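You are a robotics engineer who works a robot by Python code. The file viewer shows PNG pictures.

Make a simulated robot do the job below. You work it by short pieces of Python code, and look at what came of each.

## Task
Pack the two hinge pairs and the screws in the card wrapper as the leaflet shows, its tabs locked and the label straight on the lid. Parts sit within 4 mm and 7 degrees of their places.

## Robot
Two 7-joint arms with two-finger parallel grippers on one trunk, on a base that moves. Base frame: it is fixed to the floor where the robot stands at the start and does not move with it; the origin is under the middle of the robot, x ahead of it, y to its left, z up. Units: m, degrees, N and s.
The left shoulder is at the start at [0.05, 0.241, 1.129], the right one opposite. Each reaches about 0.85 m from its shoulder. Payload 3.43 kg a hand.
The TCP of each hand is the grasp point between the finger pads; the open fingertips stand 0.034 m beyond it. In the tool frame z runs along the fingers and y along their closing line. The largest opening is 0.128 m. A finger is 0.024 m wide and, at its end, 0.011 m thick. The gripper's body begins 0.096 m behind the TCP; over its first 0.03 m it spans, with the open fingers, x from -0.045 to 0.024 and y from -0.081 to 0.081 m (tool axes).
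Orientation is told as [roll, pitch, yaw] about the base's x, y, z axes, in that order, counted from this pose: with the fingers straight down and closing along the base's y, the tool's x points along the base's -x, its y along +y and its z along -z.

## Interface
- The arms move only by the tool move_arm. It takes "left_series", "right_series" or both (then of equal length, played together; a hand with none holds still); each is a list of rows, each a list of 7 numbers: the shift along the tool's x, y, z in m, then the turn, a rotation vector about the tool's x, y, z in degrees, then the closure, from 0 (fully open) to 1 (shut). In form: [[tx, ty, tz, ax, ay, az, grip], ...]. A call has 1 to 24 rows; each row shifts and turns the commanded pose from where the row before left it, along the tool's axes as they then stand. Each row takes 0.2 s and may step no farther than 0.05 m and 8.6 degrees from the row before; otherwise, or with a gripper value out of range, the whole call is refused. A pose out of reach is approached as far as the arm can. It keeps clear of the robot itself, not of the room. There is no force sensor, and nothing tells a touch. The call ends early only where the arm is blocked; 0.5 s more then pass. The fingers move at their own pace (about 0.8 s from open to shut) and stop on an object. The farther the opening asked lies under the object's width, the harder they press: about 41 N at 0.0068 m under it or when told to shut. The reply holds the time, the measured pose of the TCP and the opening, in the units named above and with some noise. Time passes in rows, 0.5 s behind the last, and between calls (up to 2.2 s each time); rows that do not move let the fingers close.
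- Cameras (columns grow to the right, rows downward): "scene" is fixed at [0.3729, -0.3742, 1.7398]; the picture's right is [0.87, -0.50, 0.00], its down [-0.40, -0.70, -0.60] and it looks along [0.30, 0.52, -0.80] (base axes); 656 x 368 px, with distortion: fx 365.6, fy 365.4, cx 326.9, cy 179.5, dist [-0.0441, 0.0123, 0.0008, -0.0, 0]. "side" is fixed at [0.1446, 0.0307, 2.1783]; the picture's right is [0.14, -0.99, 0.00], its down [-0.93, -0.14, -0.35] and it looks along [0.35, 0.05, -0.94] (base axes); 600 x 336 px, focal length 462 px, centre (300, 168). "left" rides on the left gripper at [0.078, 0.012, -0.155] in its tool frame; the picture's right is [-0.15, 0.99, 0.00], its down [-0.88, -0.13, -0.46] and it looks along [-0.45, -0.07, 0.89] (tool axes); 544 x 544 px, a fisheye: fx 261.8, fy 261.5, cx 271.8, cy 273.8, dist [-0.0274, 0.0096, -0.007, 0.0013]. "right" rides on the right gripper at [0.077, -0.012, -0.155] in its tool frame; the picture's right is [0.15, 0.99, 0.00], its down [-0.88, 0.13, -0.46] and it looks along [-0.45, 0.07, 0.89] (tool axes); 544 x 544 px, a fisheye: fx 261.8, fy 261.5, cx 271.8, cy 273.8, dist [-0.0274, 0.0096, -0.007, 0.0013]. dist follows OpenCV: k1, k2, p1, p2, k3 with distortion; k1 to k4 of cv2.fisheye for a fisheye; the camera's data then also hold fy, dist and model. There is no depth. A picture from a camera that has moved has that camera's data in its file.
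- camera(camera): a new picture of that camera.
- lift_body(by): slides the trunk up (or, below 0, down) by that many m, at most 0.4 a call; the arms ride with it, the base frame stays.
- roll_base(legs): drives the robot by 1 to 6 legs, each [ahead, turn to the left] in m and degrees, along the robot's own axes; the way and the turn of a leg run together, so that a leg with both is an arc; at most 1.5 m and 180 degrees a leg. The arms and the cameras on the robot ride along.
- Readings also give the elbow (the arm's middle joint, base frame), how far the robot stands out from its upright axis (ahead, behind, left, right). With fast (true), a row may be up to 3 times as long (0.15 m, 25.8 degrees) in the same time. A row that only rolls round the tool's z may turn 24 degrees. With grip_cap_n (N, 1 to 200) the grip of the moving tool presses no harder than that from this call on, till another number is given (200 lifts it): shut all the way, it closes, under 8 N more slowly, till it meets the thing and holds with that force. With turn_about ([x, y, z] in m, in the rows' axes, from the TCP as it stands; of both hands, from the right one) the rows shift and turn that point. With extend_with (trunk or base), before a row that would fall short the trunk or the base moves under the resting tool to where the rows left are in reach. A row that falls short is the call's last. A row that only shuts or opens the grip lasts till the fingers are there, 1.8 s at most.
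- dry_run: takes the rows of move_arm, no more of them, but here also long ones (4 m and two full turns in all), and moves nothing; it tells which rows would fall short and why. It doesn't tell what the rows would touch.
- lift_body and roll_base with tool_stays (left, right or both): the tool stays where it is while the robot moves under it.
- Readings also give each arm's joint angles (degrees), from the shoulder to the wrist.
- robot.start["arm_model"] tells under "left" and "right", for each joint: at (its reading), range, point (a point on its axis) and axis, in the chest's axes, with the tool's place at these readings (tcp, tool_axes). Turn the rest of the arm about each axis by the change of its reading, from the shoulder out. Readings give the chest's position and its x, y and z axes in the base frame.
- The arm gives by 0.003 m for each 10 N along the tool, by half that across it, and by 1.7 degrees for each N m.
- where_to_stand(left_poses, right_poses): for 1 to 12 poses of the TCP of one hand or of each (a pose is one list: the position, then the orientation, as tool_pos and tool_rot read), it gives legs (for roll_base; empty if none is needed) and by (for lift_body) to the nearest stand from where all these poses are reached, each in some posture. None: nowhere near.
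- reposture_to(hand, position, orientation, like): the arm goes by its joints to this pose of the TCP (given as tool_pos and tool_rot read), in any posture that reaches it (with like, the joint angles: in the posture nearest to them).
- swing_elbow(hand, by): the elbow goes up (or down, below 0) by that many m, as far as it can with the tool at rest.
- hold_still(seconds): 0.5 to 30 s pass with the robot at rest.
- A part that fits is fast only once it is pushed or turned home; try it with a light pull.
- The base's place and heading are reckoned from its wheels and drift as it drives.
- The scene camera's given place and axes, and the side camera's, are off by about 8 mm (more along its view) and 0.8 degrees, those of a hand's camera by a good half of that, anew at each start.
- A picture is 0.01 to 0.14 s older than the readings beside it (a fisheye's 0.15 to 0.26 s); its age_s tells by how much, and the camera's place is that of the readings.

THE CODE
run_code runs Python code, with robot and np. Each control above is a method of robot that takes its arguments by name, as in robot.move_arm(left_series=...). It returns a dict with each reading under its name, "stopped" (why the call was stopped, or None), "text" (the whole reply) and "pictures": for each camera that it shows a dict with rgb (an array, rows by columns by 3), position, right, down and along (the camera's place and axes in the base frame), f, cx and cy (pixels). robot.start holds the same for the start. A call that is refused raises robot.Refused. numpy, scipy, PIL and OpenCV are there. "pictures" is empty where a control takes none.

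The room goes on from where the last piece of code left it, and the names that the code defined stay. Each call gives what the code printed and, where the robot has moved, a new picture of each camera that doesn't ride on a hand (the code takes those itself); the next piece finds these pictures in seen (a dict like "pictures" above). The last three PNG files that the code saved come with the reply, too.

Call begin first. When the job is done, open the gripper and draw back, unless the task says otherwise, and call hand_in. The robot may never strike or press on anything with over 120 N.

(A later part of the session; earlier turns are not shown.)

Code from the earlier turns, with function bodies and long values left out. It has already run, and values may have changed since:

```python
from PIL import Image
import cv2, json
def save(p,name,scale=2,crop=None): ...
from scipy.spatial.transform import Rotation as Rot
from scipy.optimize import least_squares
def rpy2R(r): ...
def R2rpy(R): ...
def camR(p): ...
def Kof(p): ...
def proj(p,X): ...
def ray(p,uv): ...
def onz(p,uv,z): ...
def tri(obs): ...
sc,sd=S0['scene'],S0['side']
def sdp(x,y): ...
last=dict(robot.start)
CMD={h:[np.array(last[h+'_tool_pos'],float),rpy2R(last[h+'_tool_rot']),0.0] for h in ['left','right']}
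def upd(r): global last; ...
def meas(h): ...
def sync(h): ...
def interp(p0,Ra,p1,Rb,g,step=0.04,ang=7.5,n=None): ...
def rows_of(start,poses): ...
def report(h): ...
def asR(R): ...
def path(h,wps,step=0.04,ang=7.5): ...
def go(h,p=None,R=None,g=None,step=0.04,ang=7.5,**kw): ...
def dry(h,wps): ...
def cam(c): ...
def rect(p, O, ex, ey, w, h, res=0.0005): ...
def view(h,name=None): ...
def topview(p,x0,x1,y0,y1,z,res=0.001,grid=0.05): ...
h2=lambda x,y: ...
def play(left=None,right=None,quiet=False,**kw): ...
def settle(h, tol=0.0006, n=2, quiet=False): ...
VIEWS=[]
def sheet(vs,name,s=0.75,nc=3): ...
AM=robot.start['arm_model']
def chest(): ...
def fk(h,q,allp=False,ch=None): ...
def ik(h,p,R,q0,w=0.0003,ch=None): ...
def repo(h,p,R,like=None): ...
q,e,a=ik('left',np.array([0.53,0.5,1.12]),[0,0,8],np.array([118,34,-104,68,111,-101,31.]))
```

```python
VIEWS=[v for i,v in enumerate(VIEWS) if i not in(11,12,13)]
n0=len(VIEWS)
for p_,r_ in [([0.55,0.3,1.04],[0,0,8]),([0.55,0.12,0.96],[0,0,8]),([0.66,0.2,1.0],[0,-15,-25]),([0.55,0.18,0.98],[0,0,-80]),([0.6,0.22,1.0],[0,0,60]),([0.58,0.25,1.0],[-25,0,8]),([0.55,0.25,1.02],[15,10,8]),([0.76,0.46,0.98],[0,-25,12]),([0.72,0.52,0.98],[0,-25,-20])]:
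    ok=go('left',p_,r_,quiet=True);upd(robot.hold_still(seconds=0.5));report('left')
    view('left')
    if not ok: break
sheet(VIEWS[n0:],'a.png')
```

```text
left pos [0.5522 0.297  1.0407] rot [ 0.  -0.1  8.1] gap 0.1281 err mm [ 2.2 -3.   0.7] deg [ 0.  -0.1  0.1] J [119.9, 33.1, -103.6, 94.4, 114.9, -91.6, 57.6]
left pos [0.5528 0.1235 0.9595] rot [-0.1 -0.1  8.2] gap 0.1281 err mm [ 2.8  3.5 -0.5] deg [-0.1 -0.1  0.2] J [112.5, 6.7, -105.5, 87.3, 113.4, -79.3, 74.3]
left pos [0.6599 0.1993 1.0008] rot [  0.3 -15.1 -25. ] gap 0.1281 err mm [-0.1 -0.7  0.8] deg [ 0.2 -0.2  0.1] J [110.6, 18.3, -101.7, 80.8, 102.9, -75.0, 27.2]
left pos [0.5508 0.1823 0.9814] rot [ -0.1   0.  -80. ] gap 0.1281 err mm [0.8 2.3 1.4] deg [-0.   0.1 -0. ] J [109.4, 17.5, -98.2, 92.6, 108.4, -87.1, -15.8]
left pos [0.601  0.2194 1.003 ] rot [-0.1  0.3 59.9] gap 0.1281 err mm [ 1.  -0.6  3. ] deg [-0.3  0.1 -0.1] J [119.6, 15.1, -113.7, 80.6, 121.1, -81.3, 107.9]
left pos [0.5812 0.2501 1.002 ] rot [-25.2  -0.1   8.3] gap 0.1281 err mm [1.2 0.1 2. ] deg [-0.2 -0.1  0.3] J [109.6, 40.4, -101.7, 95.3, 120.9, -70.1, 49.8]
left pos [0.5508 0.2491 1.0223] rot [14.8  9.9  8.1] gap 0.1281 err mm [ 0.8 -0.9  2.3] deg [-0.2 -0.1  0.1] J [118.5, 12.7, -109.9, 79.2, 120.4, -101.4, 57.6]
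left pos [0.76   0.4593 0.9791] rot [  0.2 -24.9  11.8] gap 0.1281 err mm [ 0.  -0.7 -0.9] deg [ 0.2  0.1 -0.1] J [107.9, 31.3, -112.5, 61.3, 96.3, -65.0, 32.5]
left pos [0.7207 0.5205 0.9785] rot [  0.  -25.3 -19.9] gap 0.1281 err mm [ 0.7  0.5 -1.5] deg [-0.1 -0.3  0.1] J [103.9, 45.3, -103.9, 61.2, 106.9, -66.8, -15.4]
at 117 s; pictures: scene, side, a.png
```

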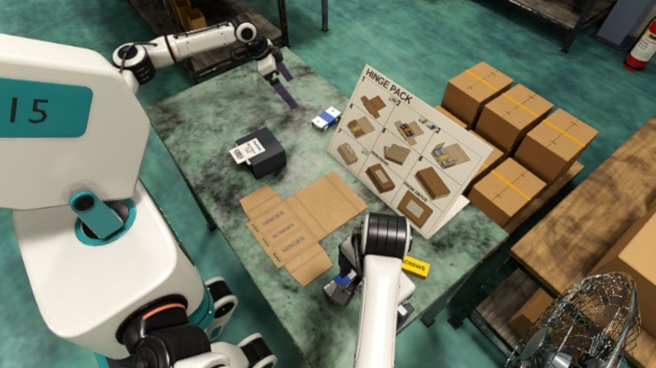

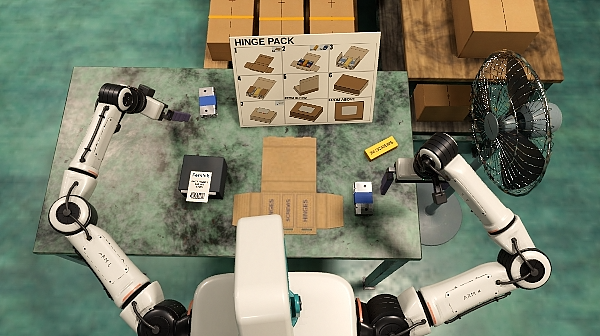

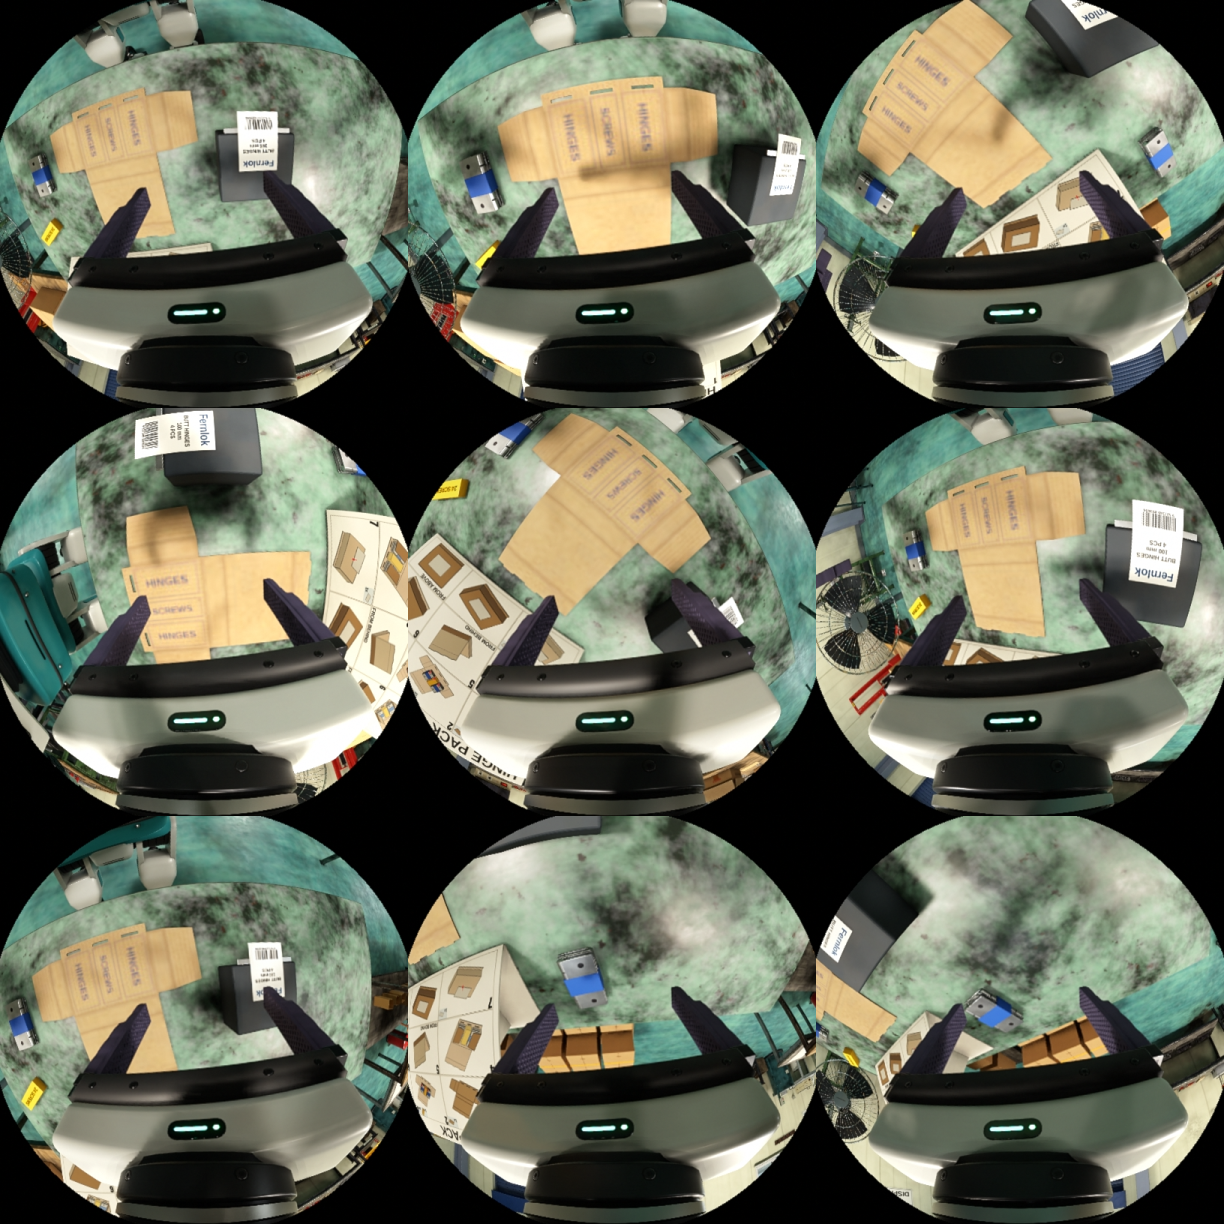

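```python
import time
HE={'left':np.zeros(6),'right':np.zeros(6)};ZT=0.845
def corr(p,he=None,dv=None):
    q=dict(p);C=camR(p) if 'C0' not in p else p['C0'];P=p.get('P0',p['position']);q['C0']=C;q['P0']=P
    d=HE[p['hand']] if he is None else he
    if dv is not None: d=d+dv
    q['position']=P+C@d[:3];C2=C@Rot.from_rotvec(d[3:]).as_matrix()
    q['right'],q['down'],q['along']=C2.T
    return q
def rays(p,uv):
    uv=np.array(uv,float);x=(uv[:,0]-p['cx'])/p['f'];y=(uv[:,1]-p['cy'])/p.get('fy',p['f'])
    if p.get('model')=='fisheye':
        td=np.hypot(x,y)+1e-12;k=p['dist'];th=td
        for _ in range(20): th=td/(1+k[0]*th**2+k[1]*th**4+k[2]*th**6+k[3]*th**8)
        return np.c_[np.sin(th)*x/td,np.sin(th)*y/td,np.cos(th)]
    if p.get('dist') is not None:
        xy=cv2.undistortPoints(uv.reshape(-1,1,2),Kof(p),np.array(p['dist'],float))[:,0];x,y=xy.T
    d=np.c_[x,y,np.ones(len(x))];return d/np.linalg.norm(d,axis=1)[:,None]
# gripper masks
def gmask(h):
    m=np.zeros((544,544),np.uint8);cv2.circle(m,(272,274),268,255,-1)
    if h=='right': poly=[(0,330),(85,300),(150,238),(200,218),(202,265),(160,325),(385,345),(345,275),(352,243),(405,270),(470,345),(544,370),(544,544),(0,544)]
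    else: poly=[(0,370),(100,340),(150,270),(198,243),(205,275),(175,335),(390,315),(347,255),(350,220),(410,245),(465,300),(544,320),(544,544),(0,544)]
    cv2.fillPoly(m,[np.array(poly)],0);return cv2.erode(m,np.ones((7,7)))
GM={h:gmask(h) for h in HE}
X0,X1,Y0,Y1,RES=0.3,1.0,-0.3,0.8,0.001
def px2w(u,v,z): return np.c_[X1-np.array(v)*RES,Y1-np.array(u)*RES,np.full(len(u),z)]
def prep(v):
    q=corr(v) if 'hand' in v else v
    im=topview(q,X0,X1,Y0,Y1,ZT,RES,0)
    if 'hand' in v:
        m=topview(dict(q,rgb=GM[v['hand']]),X0,X1,Y0,Y1,ZT,RES,0)>250
        uu,vv=np.meshgrid(np.arange(im.shape[1]),np.arange(im.shape[0]));W=px2w(uu.ravel(),vv.ravel(),ZT)
        m&=(np.linalg.norm(W-q['position'],axis=1)<0.48).reshape(m.shape)
    else: m=np.ones(im.shape[:2],bool)
    f=im.astype(np.float32)+5
    green=(f[...,1]>0.97*f[...,0])&(f[...,1]>f[...,2]*0.98)&(f[...,1]<1.6*f[...,0])
    green=cv2.medianBlur(green.astype(np.uint8),7)>0
    g=np.log(f.mean(2));g=cv2.GaussianBlur(g,(0,0),1.2)-cv2.GaussianBlur(g,(0,0),6)
    return q,g,m&green
def free(x,y):
    ex=0.383-0.118*(y+0.07)
    if x<ex+0.035 or y<-0.22: return False
    if x>0.74-0.17*(y-0.32) and y<0.37: return False
    if 0.42<x<0.70 and 0.28<y<0.5: return False
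    if 0.48<x<0.65 and -0.18<y<-0.04: return False
    if 0.66<x<0.82 and -0.23<y<-0.05: return False
    if 0.75<x<0.92 and 0.37<y<0.5: return False
    return x<0.9
def matchall(vs,S=12,H=20,thr=0.72):
    PP=[prep(v) for v in vs];tracks=[]
    for v in range(H+S,PP[0][1].shape[0]-H-S,22):
        for u in range(H+S,PP[0][1].shape[1]-H-S,22):
            w=px2w([u],[v],ZT)[0]
            if not free(w[0],w[1]): continue
            ok=[i for i,(q,g,m) in enumerate(PP) if m[v-H:v+H+1,u-H:u+H+1].mean()>0.97]
            if len(ok)<2: continue
            ok.sort(key=lambda i:np.linalg.norm(PP[i][0]['position']-w));i0=ok[0]
            T=PP[i0][1][v-H:v+H+1,u-H:u+H+1];tr=[(i0,proj(PP[i0][0],w)[0])]
            for i in ok[1:]:
                c=cv2.matchTemplate(PP[i][1][v-H-S:v+H+S+1,u-H-S:u+H+S+1],T,cv2.TM_CCOEFF_NORMED)
                _,mx,_,(a,b)=cv2.minMaxLoc(c)
                if mx<thr or a in(0,2*S) or b in(0,2*S): continue
                da=0.5*(c[b,a-1]-c[b,a+1])/(c[b,a-1]-2*mx+c[b,a+1]);db=0.5*(c[b-1,a]-c[b+1,a])/(c[b-1,a]-2*mx+c[b+1,a])
                tr.append((i,proj(PP[i][0],px2w([u+a-S+da],[v+b-S+db],ZT))[0]))
            if len(tr)>1: tracks.append(tr)
    return tracks
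def solve(vs,tracks,perview=True):
    ti=np.array([k for k,t in enumerate(tracks) for _ in t]);vi=np.array([i for t in tracks for i,_ in t]);uv=np.array([u for t in tracks for _,u in t])
    D=np.zeros((len(uv),3))
    for i,v in enumerate(vs):
        if (vi==i).any(): D[vi==i]=rays(v,uv[vi==i])
    C=np.array([camR(v) for v in vs]);P=np.array([v['position'] for v in vs]);hi=np.array([v['hand']=='right' for v in vs])*1;cnt=np.bincount(ti)
    def f(x,raw=False):
        he=x[:12].reshape(2,6)[hi];z=x[12];dv=x[13:].reshape(-1,6) if perview else np.zeros((len(vs),6))
        d=he+dv;Pn=P+np.einsum('nij,nj->ni',C,d[:,:3]);Cn=C@Rot.from_rotvec(d[:,3:]).as_matrix()
        r=np.einsum('nij,nj->ni',Cn[vi],D);W=Pn[vi]+r*((z-Pn[vi,2])/r[:,2])[:,None]
        M=np.c_[np.bincount(ti,W[:,0]),np.bincount(ti,W[:,1])]/cnt[:,None];e=W[:,:2]-M[ti]
        if raw: return e
        e=e/0.0005;e=e/(1+(e**2).sum(1)[:,None]/4)**0.25
        return np.r_[e.ravel()*0.5,(x[:12].reshape(2,6)/([0.004]*3+[0.008]*3)).ravel(),(dv/([0.0004]*3+[0.0012]*3)).ravel()]
    x0=np.r_[HE['left'],HE['right'],ZT,np.zeros(6*len(vs) if perview else 0)]
    s=least_squares(f,x0,x_scale=0.001,max_nfev=30);e=f(s.x,True)
    cov=np.linalg.inv(s.jac.T@s.jac)
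    print('n',len(uv),'med err mm',np.median(np.linalg.norm(e,axis=1))*1000,'z',s.x[12],'sd',np.sqrt(np.diag(cov))[:13]*1000)
    return s.x
t=time.time()
for it in range(2):
    tr=matchall(VIEWS,S=12 if it==0 else 5);print(len(tr),np.bincount([i for t_ in tr for i,_ in t_]))
    x=solve(VIEWS,tr,False);HE['left'],HE['right'],ZT=x[:6],x[6:12],x[12];print(HE,time.time()-t)
x=solve(VIEWS,tr,True);HE['left'],HE['right'],ZT=x[:6],x[6:12],x[12];print(HE,ZT);DV=x[13:].reshape(-1,6);print(DV.std(0))
CV=[corr(v,dv=DV[i]) for i,v in enumerate(VIEWS)]
```

```text
302 [ 56  39  20  37  47  63  33  30  35  99 106  26  74 108 102  46  52  39  76  28  62 110 109]
n 1397 med err mm 0.7118046799307791 z 0.8518615051230557 sd [0.2135 0.2943 0.1894 0.7455 0.4573 0.3697 0.3117 0.403  0.2466 1.2371 0.7804 0.5861 0.202 ]
{'left': array([-0.0003,  0.0021, -0.0096, -0.001 , -0.0031, -0.0028]), 'right': array([-0.0031,  0.0022, -0.0006,  0.0015,  0.0003,  0.003 ])} 28.46107292175293
281 [ 63  39  19  33  44  58  24  33  42  87  96  22  69  98  95  47  44  38  71  24  57  97 107]
n 1307 med err mm 0.7176132097863768 z 0.8519074193655991 sd [0.2163 0.308  0.1953 0.7947 0.465  0.3804 0.3185 0.3779 0.2512 1.1523 0.7916 0.5931 0.2085]
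{'left': array([-0.0004,  0.0021, -0.0096, -0.0008, -0.0031, -0.0024]), 'right': array([-0.0034,  0.0019, -0.0007,  0.0003,  0.0011,  0.0036])} 50.62408185005188
n 1307 med err mm 0.1595113800180309 z 0.8507921105369822 sd [0.3688 0.4472 0.4823 1.0225 0.7461 0.8588 0.4198 0.543  0.5209 1.3896 1.0567 0.9927 0.5561]
{'left': array([-0.0005,  0.0023, -0.0086, -0.0008, -0.0028, -0.0014]), 'right': array([-0.0031,  0.0021,  0.    ,  0.0013,  0.0002,  0.0037])} 0.8507921105369822
[0.0003 0.0004 0.0002 0.0009 0.0008 0.0007]
at 117 s; pictures: none, as the robot has not moved
```

```python
ims=[topview(CV[i],0.38,0.80,-0.1,0.34,ZT+0.002,0.0007) for i in(1,2,15,17)]
Image.fromarray(np.vstack([np.hstack(ims[:2]),np.hstack(ims[2:])])).save('a.png')
def drawpts(v,pts,im=None,s=2,col=(255,0,0),line=False):
    if im is None: im=cv2.resize(v['rgb'],None,fx=s,fy=s,interpolation=cv2.INTER_CUBIC)
    uv=(proj(v,pts)+0.5)*s-0.5
    if line: cv2.polylines(im,[np.round(uv*16).astype(np.int32)],False,col,1,cv2.LINE_AA,4)
    else:
        for a in uv: cv2.circle(im,tuple(np.round(a*16).astype(int)),32,col,-1,cv2.LINE_AA,4)
    return im
out=[]
for i in(1,15):
    v=CV[i];pts=[v['tp']+v['tR']@np.array([a,b,0.034]) for a in(-.012,.012) for b in(-.064,.064,-0.075,0.075)]
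    out.append(drawpts(v,pts,s=3)[550:1100,300:1350])
Image.fromarray(np.vstack(out)).save('b.png')
```

```text
at 117 s; pictures: a.png, b.png
```

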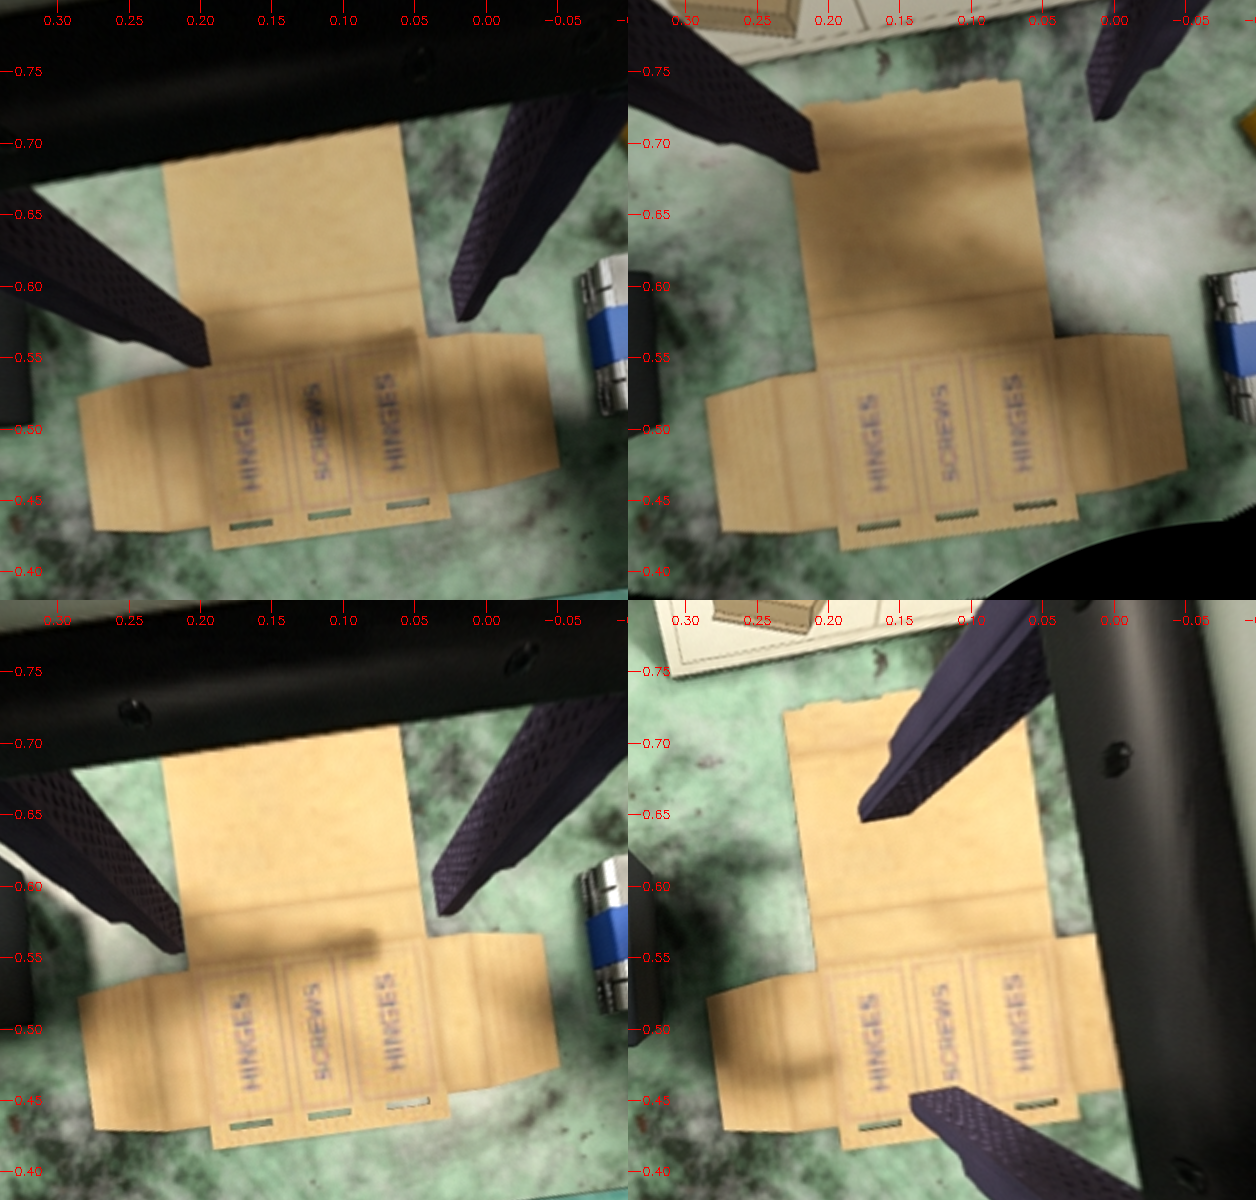

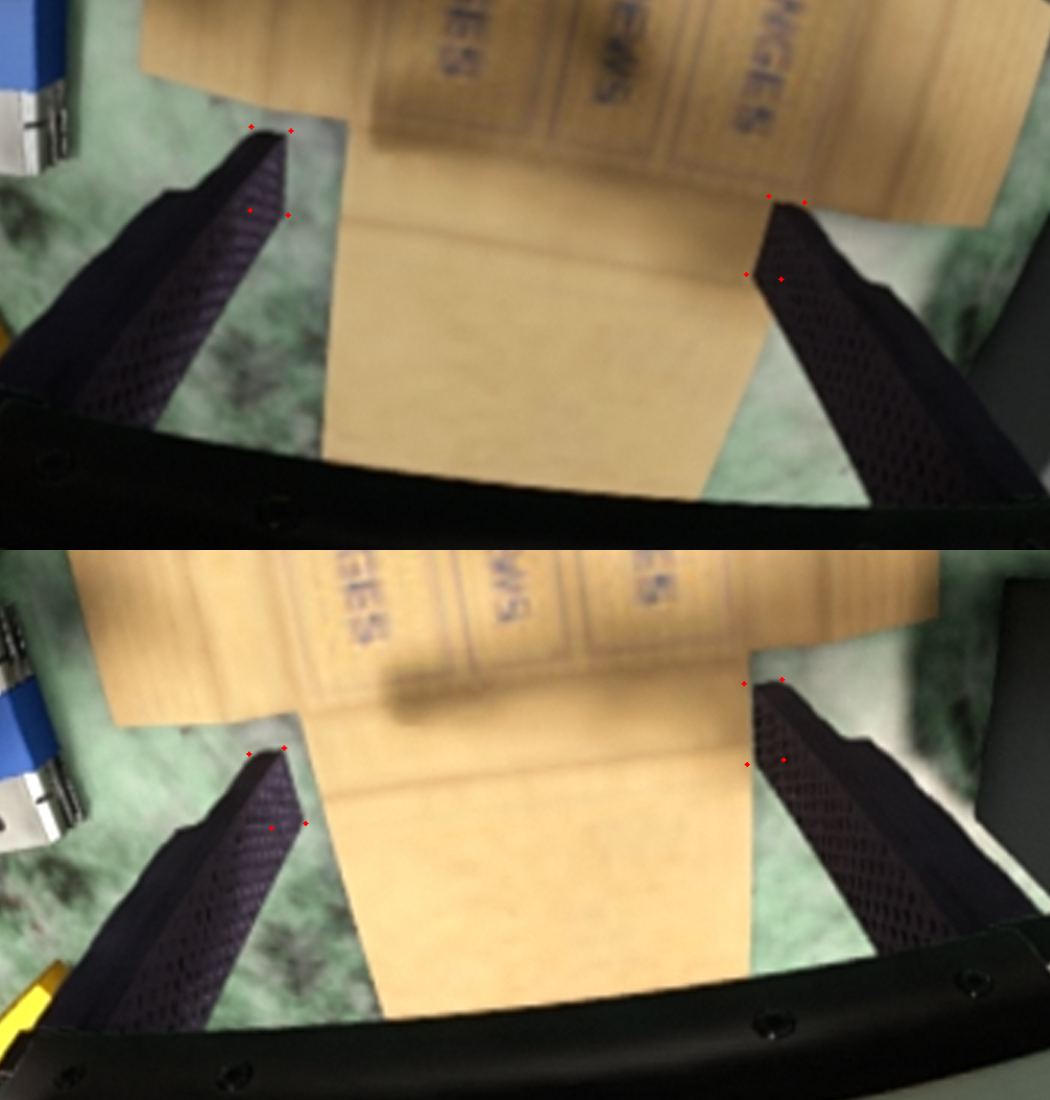

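```python
BY=7.66;BO=np.array([0.4259,0.108,ZT])   # origin: middle of front edge, on the table
def Rz(a): return Rot.from_euler('z',a,degrees=True).as_matrix()
def W(u,v=None,z=None):
    if v is None: return BO+np.array(u,float)@Rz(BY).T
    return BO+Rz(BY)@np.array([u,v,z])
def Bl(p): return (np.array(p)-BO)@Rz(BY)
def bview(p,u0,u1,v0,v1,z,res=0.0004,grid=0.01,rgb=None):
    if rgb is not None: p=dict(p,rgb=rgb)
    im=rect(p,W(u1,v1,z),-Rz(BY)[:,1],-Rz(BY)[:,0],v1-v0,u1-u0,res).copy()
    return ticks(im,u0,u1,v0,v1,res,grid) if grid else im
def ticks(im,u0,u1,v0,v1,res,grid):
    for k in range(int(np.ceil(u0/grid)),int(u1/grid)+1):
        y=int(round((u1-k*grid)/res));cv2.line(im,(0,y),(10,y),(255,0,0),1)
        if k%2==0: cv2.putText(im,'%d'%round(k*grid*1000),(12,y+4),0,0.4,(255,0,0),1)
    for k in range(int(np.ceil(v0/grid)),int(v1/grid)+1):
        x=int(round((v1-k*grid)/res));cv2.line(im,(x,0),(x,10),(255,0,0),1)
        if k%2==0: cv2.putText(im,'%d'%round(k*grid*1000),(x-12,22),0,0.4,(255,0,0),1)
    return im
def composite(vs,u0,u1,v0,v1,z,res):
    acc=0;ws=0
    for v in vs:
        im=bview(v,u0,u1,v0,v1,z,res,0).astype(float);m=bview(v,u0,u1,v0,v1,z,res,0,rgb=GM[v['hand']])/255.
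        uu,vv=np.meshgrid(u1-np.arange(im.shape[0])*res,v1-np.arange(im.shape[1])*res,indexing='ij');c=Bl(v['position'])
        d2=(uu-c[0])**2+(vv-c[1])**2+(z-c[2])**2;w=cv2.GaussianBlur((m>0.99)*1.,(0,0),8)**4*(m>0.99)/d2**4
        acc=acc+im*w[...,None];ws=ws+w
    return (acc/(ws[...,None]+1e-9)).clip(0,255).astype(np.uint8)
im=composite([CV[i] for i in(1,2,3,4,8,15,16,17,18,19)],-0.02,0.34,-0.2,0.2,0.002,0.0003)
COMP=im.copy()
Image.fromarray(ticks(im,-0.02,0.34,-0.2,0.2,0.0003,0.01)).save('a.png')
from scipy.signal import find_peaks
g=COMP.astype(float).mean(2)
def prof(u0,u1,v0,v1,axis):
    a=g[int((0.34-u1)/0.0003):int((0.34-u0)/0.0003),int((0.2-v1)/0.0003):int((0.2-v0)/0.0003)]
    s=a.mean(0) if axis=='v' else a.mean(1);c=(v1 if axis=='v' else u1)-np.arange(len(s))*0.0003
    pk,pr=find_peaks(-s,prominence=1.5);return [(round(c[i]*1000,1),round(q,1)) for i,q in zip(pk,pr['prominences'])]
print(prof(0.03,0.11,-0.17,0.17,'v'));print(prof(0,0.31,0.04,0.07,'u'));print(prof(0,0.31,-0.07,-0.04,'u'));print(prof(0,0.31,-0.012,0.012,'u'))
```

```text
[(np.float64(164.9), np.float64(19.1)), (np.float64(159.8), np.float64(2.1)), (np.float64(146.0), np.float64(2.1)), (np.float64(138.2), np.float64(3.3)), (np.float64(130.7), np.float64(2.9)), (np.float64(123.5), np.float64(3.2)), (np.float64(113.6), np.float64(15.5)), (np.float64(83.0), np.float64(15.0)), (np.float64(64.4), np.float64(3.6)), (np.float64(50.0), np.float64(21.9)), (np.float64(33.2), np.float64(3.0)), (np.float64(25.4), np.float64(11.7)), (np.float64(17.9), np.float64(9.8)), (np.float64(0.5), np.float64(17.9)), (np.float64(-16.9), np.float64(10.4)), (np.float64(-24.7), np.float64(8.8)), (np.float64(-36.1), np.float64(1.8)), (np.float64(-51.7), np.float64(16.3)), (np.float64(-66.4), np.float64(2.4)), (np.float64(-76.0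), np.float64(4.1)), (np.float64(-83.5), np.float64(11.4)), (np.float64(-114.4), np.float64(12.2)), (np.float64(-165.4), np.float64(12.2))]
[(np.float64(304.3), np.float64(1.7)), (np.float64(278.8), np.float64(16.4)), (np.float64(210.7), np.float64(15.0)), (np.float64(178.0), np.float64(1.7)), (np.float64(163.6), np.float64(12.0)), (np.float64(130.3), np.float64(23.8)), (np.float64(121.9), np.float64(3.8)), (np.float64(114.1), np.float64(2.3)), (np.float64(98.2), np.float64(13.4)), (np.float64(85.3), np.float64(10.0)), (np.float64(79.6), np.float64(3.4)), (np.float64(72.7), np.float64(1.9)), (np.float64(65.2), np.float64(5.5)), (np.float64(58.0), np.float64(10.7)), (np.float64(52.6), np.float64(13.7)), (np.float64(48.1), np.float64(6.0)), (np.float64(40.3), np.float64(10.6)), (np.float64(20.8), np.float64(10.7)), (np.float64(13.3), np.float64(68.0)), (np.float64(4.0), np.float64(2.2))]
[(np.float64(278.8), np.float64(8.0)), (np.float64(260.2), np.float64(28.8)), (np.float64(163.3), np.float64(13.4)), (np.float64(129.4), np.float64(51.4)), (np.float64(122.2), np.float64(2.7)), (np.float64(104.5), np.float64(2.3)), (np.float64(97.9), np.float64(8.4)), (np.float64(85.3), np.float64(16.3)), (np.float64(79.3), np.float64(4.5)), (np.float64(72.7), np.float64(2.2)), (np.float64(65.8), np.float64(2.3)), (np.float64(58.3), np.float64(5.7)), (np.float64(52.6), np.float64(9.9)), (np.float64(48.1), np.float64(6.3)), (np.float64(40.6), np.float64(8.1)), (np.float64(21.1), np.float64(5.6)), (np.float64(13.0), np.float64(56.5)), (np.float64(7.9), np.float64(2.2))]
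[(np.float64(277.9), np.float64(24.9)), (np.float64(261.7), np.float64(4.6)), (np.float64(199.3), np.float64(1.8)), (np.float64(178.6), np.float64(3.0)), (np.float64(163.9), np.float64(14.2)), (np.float64(129.4), np.float64(44.9)), (np.float64(122.2), np.float64(4.4)), (np.float64(104.5), np.float64(6.1)), (np.float64(87.1), np.float64(14.6)), (np.float64(73.6), np.float64(2.1)), (np.float64(67.9), np.float64(3.7)), (np.float64(62.8), np.float64(2.4)), (np.float64(45.1), np.float64(6.9)), (np.float64(20.8), np.float64(9.1)), (np.float64(13.0), np.float64(53.7)), (np.float64(6.4), np.float64(2.3))]
at 117 s; pictures: a.png
```

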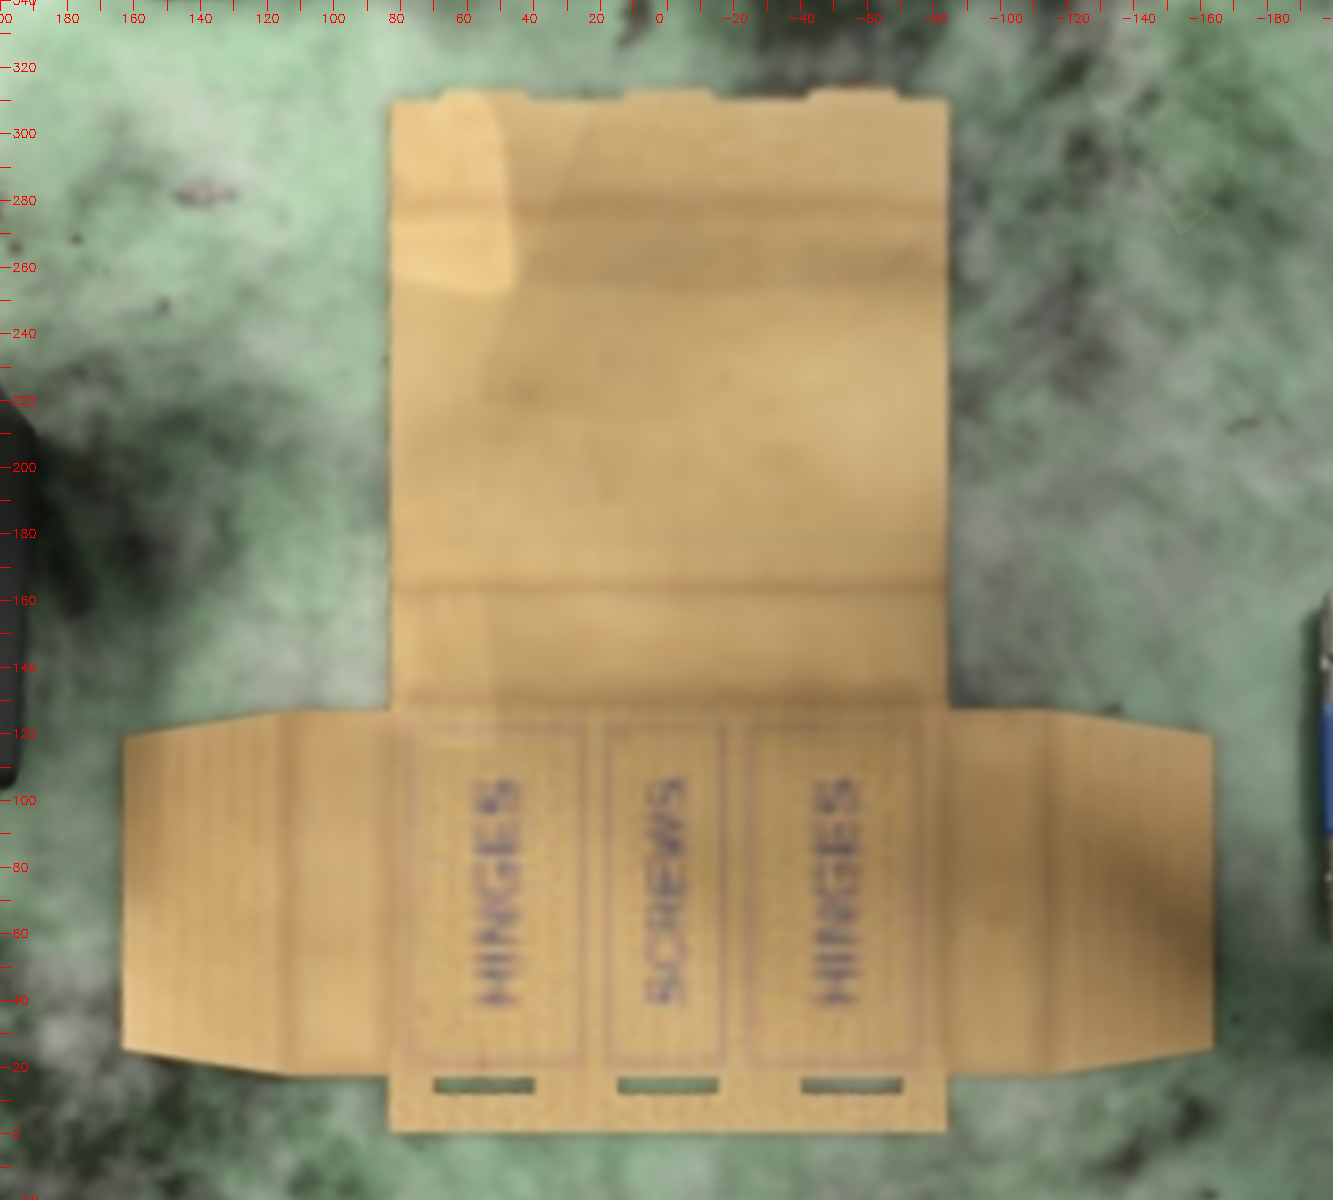

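```python
def grid(ims,name,nc=3):
    ims=list(ims)
    while len(ims)%nc: ims.append(ims[0]*0)
    Image.fromarray(np.vstack([np.hstack(ims[i:i+nc]) for i in range(0,len(ims),nc)])).save(name)
print(Bl([0.565,-0.105,0.87]),Bl([0.73,-0.13,0.87]),Bl([0.82,0.43,0.87]))
grid([bview(CV[i],0.04,0.18,-0.29,-0.17,0.029,0.0003) for i in(0,1,3,4,5,8)],'a.png')
grid([bview(CV[i],0.20,0.34,-0.345,-0.205,0.029,0.0003) for i in(3,5,6,2)],'b.png',2)
grid([bview(CV[i],0.36,0.50,0.21,0.34,0.029,0.0003) for i in(13,16,21,22)],'c.png',2)
```

```text
[ 0.1095 -0.2296  0.0192] [ 0.2697 -0.2764  0.0192] [0.4335 0.2666 0.0192]
at 117 s; pictures: a.png, b.png, c.png
```

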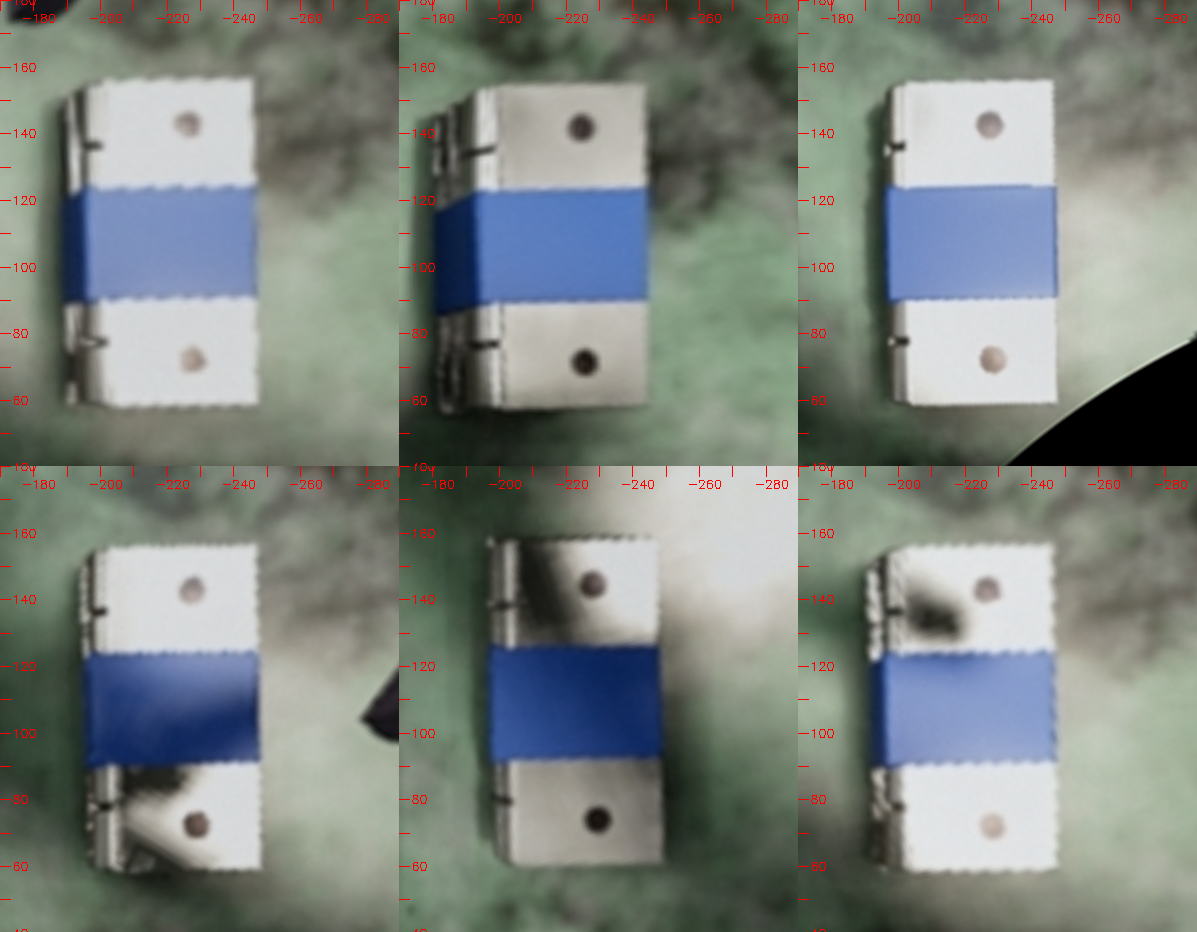

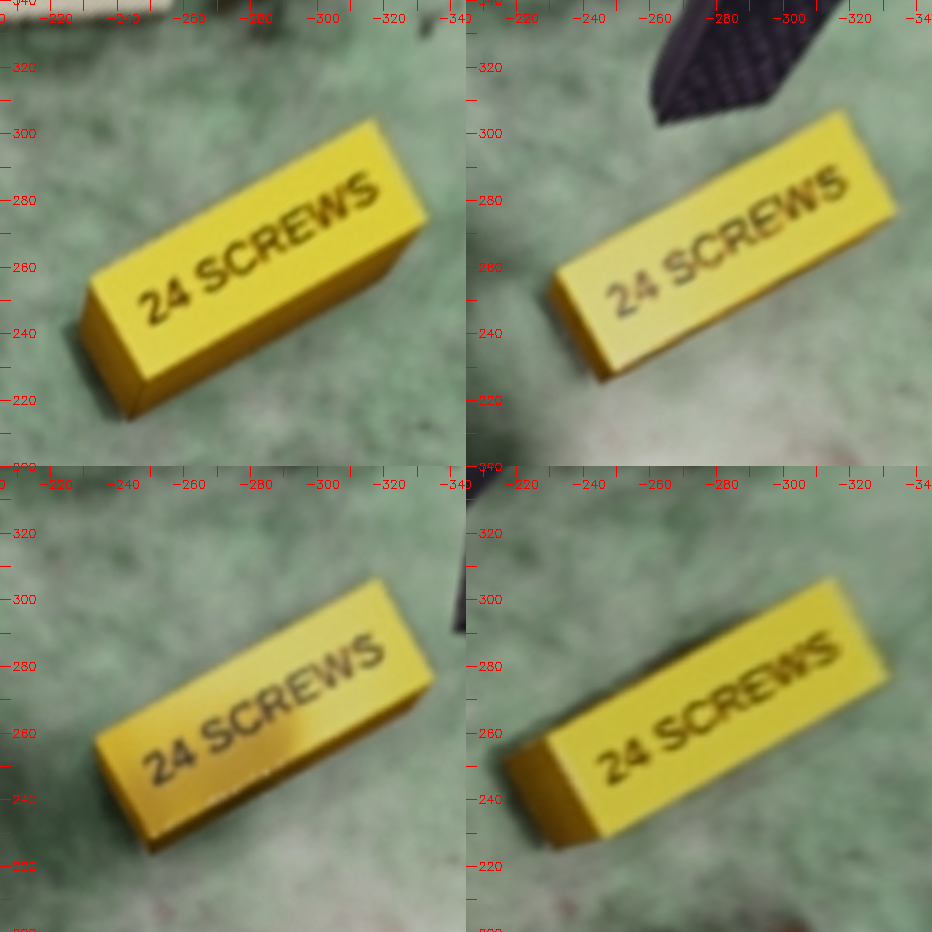

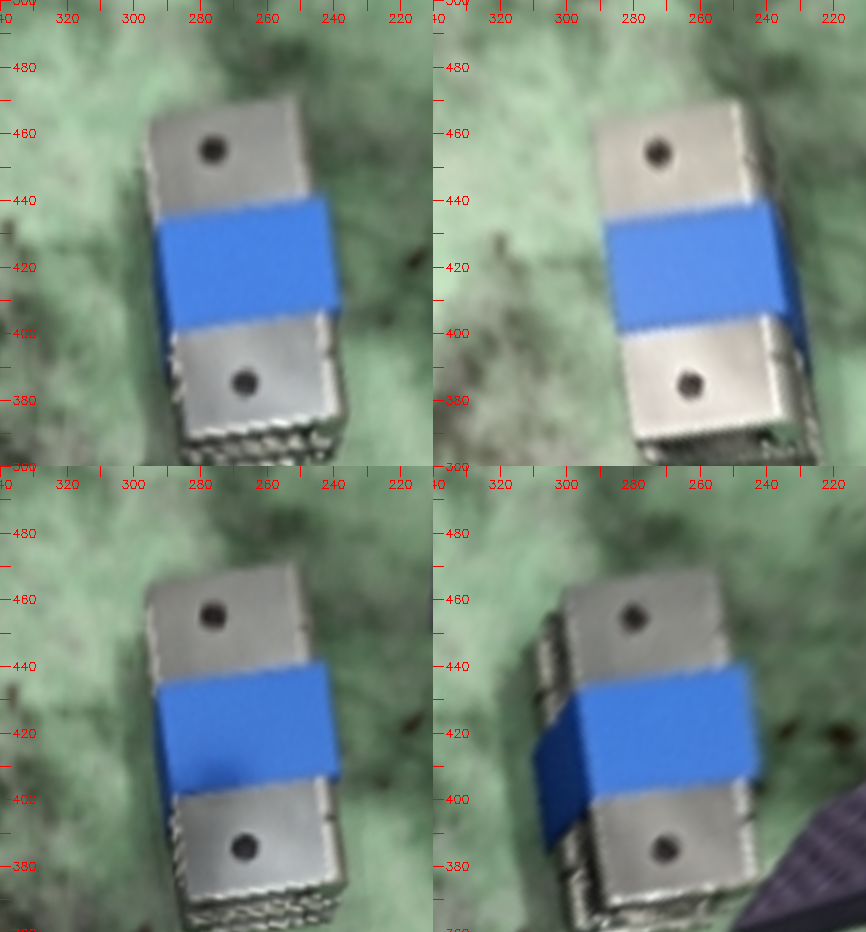

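```python
def btri(vs,pxs,u1,v1,z,res,tw,th):
    obs=[]
    for v,(a,b) in zip(vs,pxs):
        a%=tw;b%=th;obs.append((v,proj(v,W(u1-b*res,v1-a*res,z))[0]))
    X,e=tri(obs);return np.round(Bl(X)*1000,1),np.abs(e).max()
vs=[CV[i] for i in(0,1,3,4,5,8)]
print(btri(vs,[(187,124),(581,128),(989,124),(191,591),(592,585),(986,590)],0.18,-0.17,0.029,0.0003,399,466))
print(btri(vs,[(192,359),(584,362),(992,359),(196,825),(597,819),(992,826)],0.18,-0.17,0.029,0.0003,399,466))
vs=[CV[i] for i in(3,5,6,2)]
for px in([(374,118),(843,108),(378,576),(834,576)],[(429,217),(899,209),(435,678),(891,678)],[(147,380),(615,372),(150,840),(604,839)],[(90,278),(557,269),(94,738),(547,735)]):
    print('scr',btri(vs,px,0.34,-0.205,0.029,0.0003,466,466))
vs=[CV[i] for i in(13,16,21,22)]
print(btri(vs,[(213,150),(658,153),(213,616),(634,618)],0.5,0.34,0.029,0.0003,433,466))
print(btri(vs,[(245,383),(690,385),(245,847),(665,849)],0.5,0.34,0.029,0.0003,433,466))
grid([bview(CV[i],0.04,0.18,-0.29,-0.17,0.024,0.0003) for i in(3,4,5)]+[bview(CV[i],0.36,0.50,0.21,0.33,0.024,0.0003)[:466,:399] for i in(13,21,22)],'a.png')
grid([bview(CV[i],0.03,0.23,0.18,0.36,0.07,0.0004) for i in(9,10,11,14,17,19)],'b.png')
```

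```text
(array([ 143.9, -228.2,   24.2]), np.float64(0.3))
(array([  72.1, -229.8,   23.7]), np.float64(0.8))
scr (array([ 309.5, -319.9,   24.5]), np.float64(0.2))
scr (array([ 278.3, -336.6,   25.1]), np.float64(0.3))
scr (array([ 229.3, -250.3,   23.9]), np.float64(0.4))
scr (array([ 260.9, -233. ,   23.5]), np.float64(0.4))
(array([460.5, 275.4,  23.5]), np.float64(0.1))
(array([389.5, 265.6,  23.3]), np.float64(0.1))
at 117 s; pictures: a.png, b.png
```

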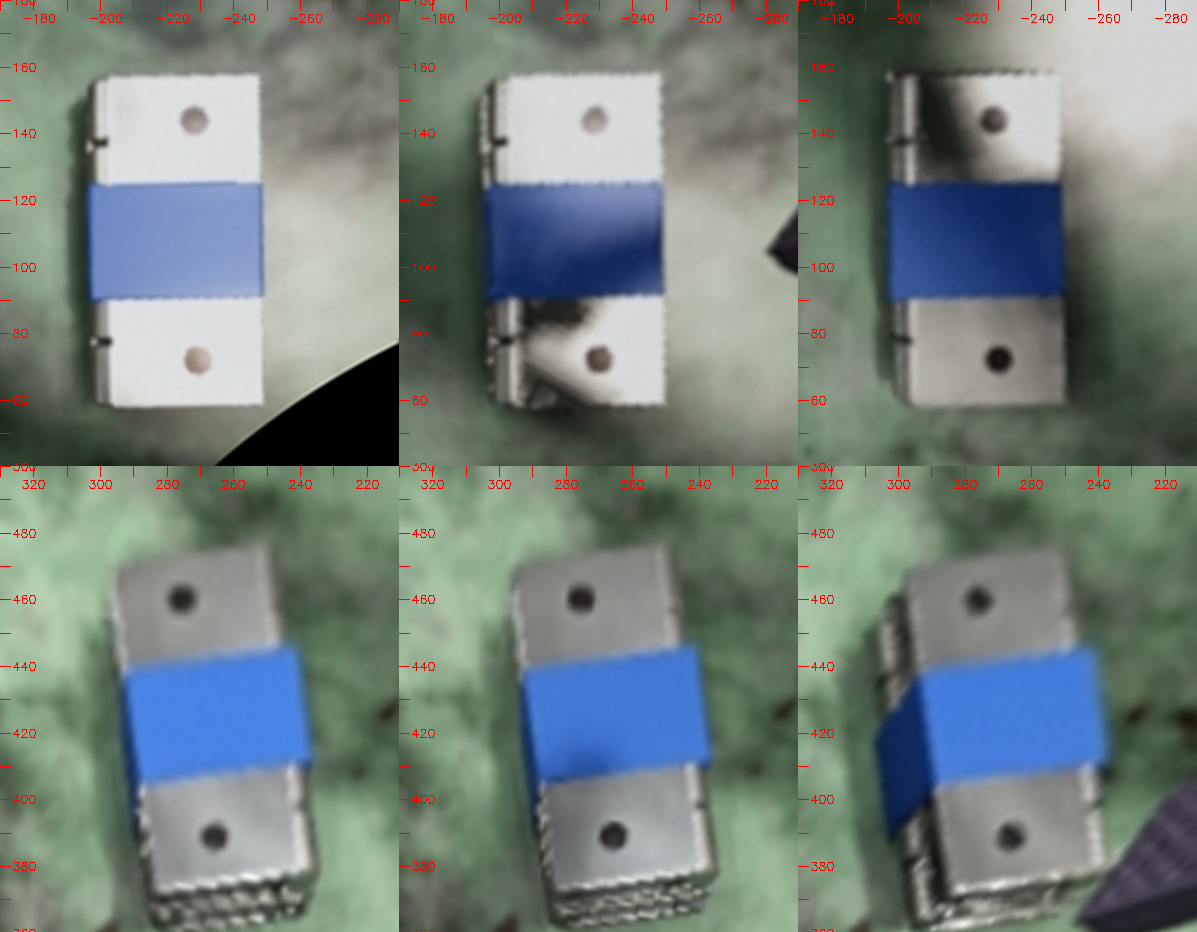

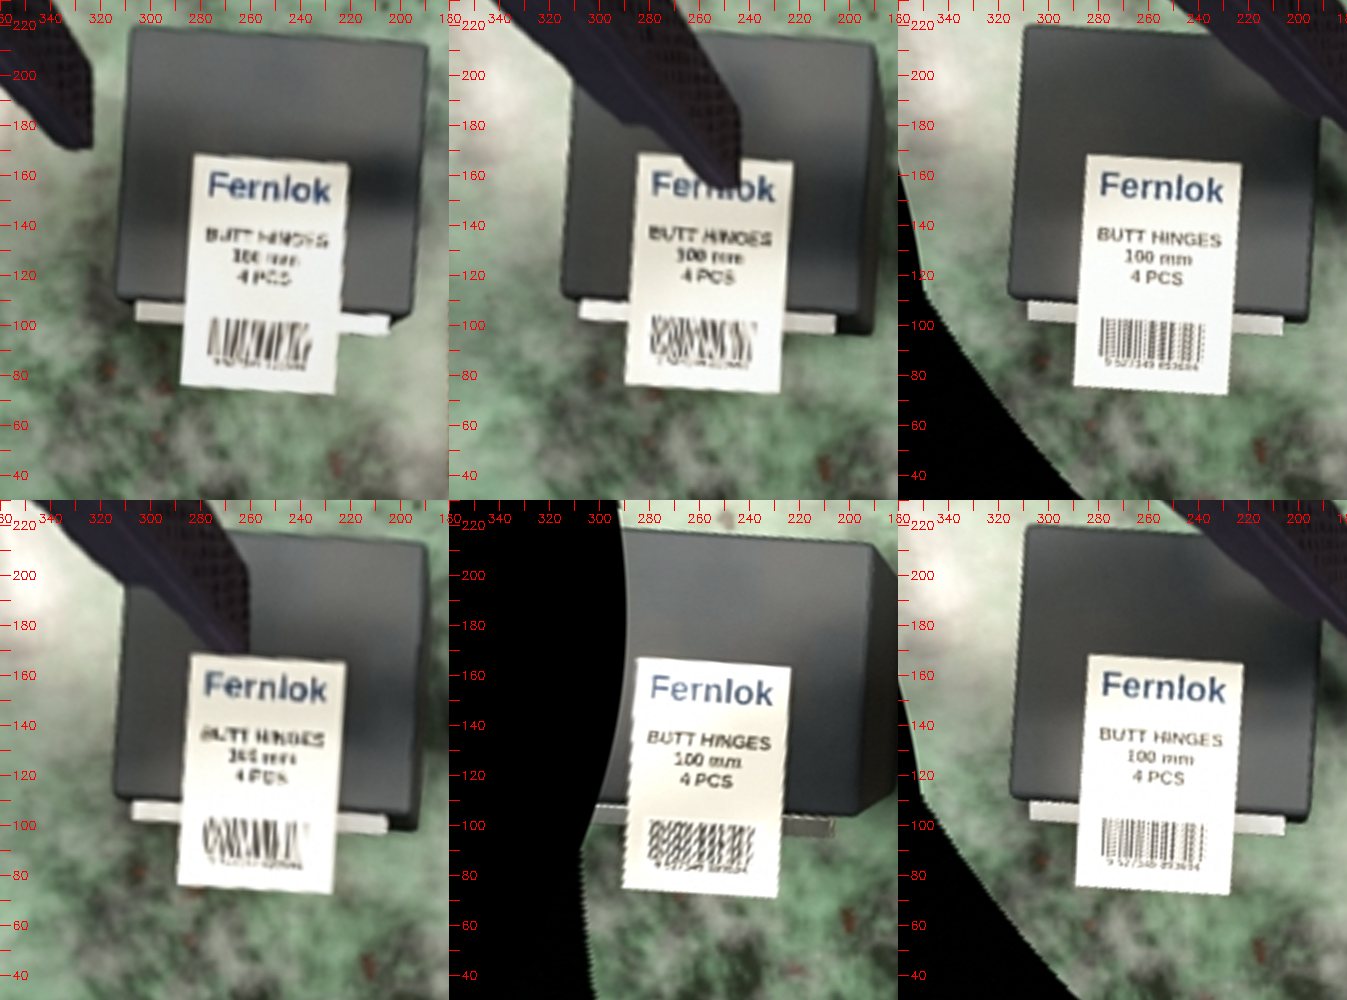

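```python
# calibrate the fixed cameras by texture matching against a calibrated mosaic
def calib_fixed(p,pts3,pts2):
    C=camR(p);P=np.array(p['position'])
    def mk(x):
        q=dict(p);q['position']=P+x[:3];q['right'],q['down'],q['along']=(C@Rot.from_rotvec(x[3:]).as_matrix()).T;return q
    s=least_squares(lambda x:np.r_[(proj(mk(x),pts3)-pts2).ravel()/0.5,x[:3]/0.015,x[3:]/0.02],np.zeros(6),x_scale=0.01)
    print(s.x,np.round(s.fun[:-6]*0.5,1));return mk(s.x)
scp=lambda x,y:(200+x/4-0.375,50+y/4-0.375)
P3=[W(0,-0.0833,0.003),W(0,0.0833,0.003),W(0.31,0.0833,0.003),W(0.31,-0.0833,0.003),W(0.025,-0.1635,0.003),W(0.119,-0.1635,0.003),W(0.025,0.1635,0.003),W(0.1439,-0.2282,0.024),W(0.0721,-0.2298,0.024),W(0.4605,0.2754,0.024),W(0.3895,0.2656,0.024),W(0.3095,-0.3199,0.024)]
SCc=calib_fixed(sc,P3,np.array([scp(*a) for a in[(315,873),(186,695),(529,484),(671,626),(416,945),(532,861),(159,605),(628,902),(539,972),(531,243),(472,286),(921,854)]]))
SDc=calib_fixed(sd,P3,np.array([sdp(*a) for a in[(732,1071),(445,1069),(466,588),(732,590),(868,1030),(864,882),(311,1024),(974,829),(981,947),(175,354),(181,454),(1114,578)]]))
LP={}
for n,a,b in [('BL',scp(507,403),sdp(352,535)),('BR',scp(911,757),sdp(1012,510)),('TL',scp(666,54),sdp(297,85)),('TR',scp(1174,398),sdp(1053,61))]:
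    X,e=tri([(SCc,a),(SDc,b)]);LP[n]=X;print(n,X,Bl(X),e)
def fix(p,c): return dict(c,rgb=p['rgb'])
```

```text
[-0.0008  0.0049  0.0145 -0.006  -0.0126  0.0071] [-0.4  0.3 -0.4  0.5  0.4 -0.5  0.4 -0.2  0.   0.3  0.3 -0.2  0.  -0.4  0.  -0.4  0.2 -0.1 -0.1  0.3 -0.1  0.2 -0.4  0.3]
[-0.0061  0.0008  0.0032  0.0005  0.0023 -0.0007] [-0.2  0.3  0.1  0.   0.1 -0.6 -0.3 -0.4 -0.1  0.4  0.  -0.6 -0.1  0.3  0.2  0.2  0.2 -0.1  0.2  0.3  0.2 -0.1 -0.4  0.2]
BL [0.745  0.3095 0.8561] [0.3432 0.1572 0.0053] [array([-0.1,  0.1]), array([ 0. , -0.1])]
BR [ 0.8253 -0.104   0.8533] [ 0.3676 -0.2634  0.0025] [array([-0.1,  0.1]), array([ 0. , -0.1])]
TL [0.8935 0.3371 1.1169] [0.494  0.1647 0.2661] [array([-0.6,  0.5]), array([ 0.1, -0.8])]
TR [ 0.9752 -0.0758  1.1098] [ 0.5199 -0.2554  0.259 ] [array([-0.5,  0.3]), array([ 0.2, -0.5])]
at 117 s; pictures: none, as the robot has not moved
```

```python
def BR(yaw=0,pitch=0,roll=0): return rpy2R([roll,pitch,BY+yaw])
def gob(h,b=None,R=None,g=None,**kw): return go(h,None if b is None else W(np.array(b)/1000),R,g,**kw)
def pb(h,wps,step=0.04,ang=7.5): return path(h,[(None if w[0] is None else W(np.array(w[0])/1000),)+tuple(w[1:]) for w in wps],step,ang)
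def dryb(h,wps): return dry(h,[(None if w[0] is None else W(np.array(w[0])/1000),)+tuple(w[1:]) for w in wps])
def cview(h,wait=0.5):
    if wait: upd(robot.hold_still(seconds=wait))
    p=dict(cam(h));p['hand']=h;p['tp'],p['tR']=meas(h);return corr(p)
wp=[([250,-200,260],BR(0,-50)),([400,-180,330],BR(0,-85)),([480,-180,330],BR(0,-85))]
r=dryb('right',wp)
if 'every row' in r['text']:
    play(right=pb('right',wp))
    v=cview('right')
    ex=LP['TR']-LP['TL'];ex/=np.linalg.norm(ex);ey=LP['BL']-LP['TL'];ey-=ex*(ex@ey);ey/=np.linalg.norm(ey)
    Image.fromarray(rect(v,LP['TL']+0.14*ex+0.02*ey,ex,ey,0.29,0.2,0.0002)).save('a.png')
    save(v,'b.png',2)
```

```text
every row is in reach
right pos [ 0.925  -0.0071  1.1807] rot [ -3.  -85.   10.8] gap 0.128 err mm [-0.6 -0.7 -0.1] deg [-0.3 -0.   0.2] J [104.4, 33.7, -100.1, 77.7, -160.1, 44.5, -96.3]
at 121 s; pictures: scene, side, a.png, b.png
```

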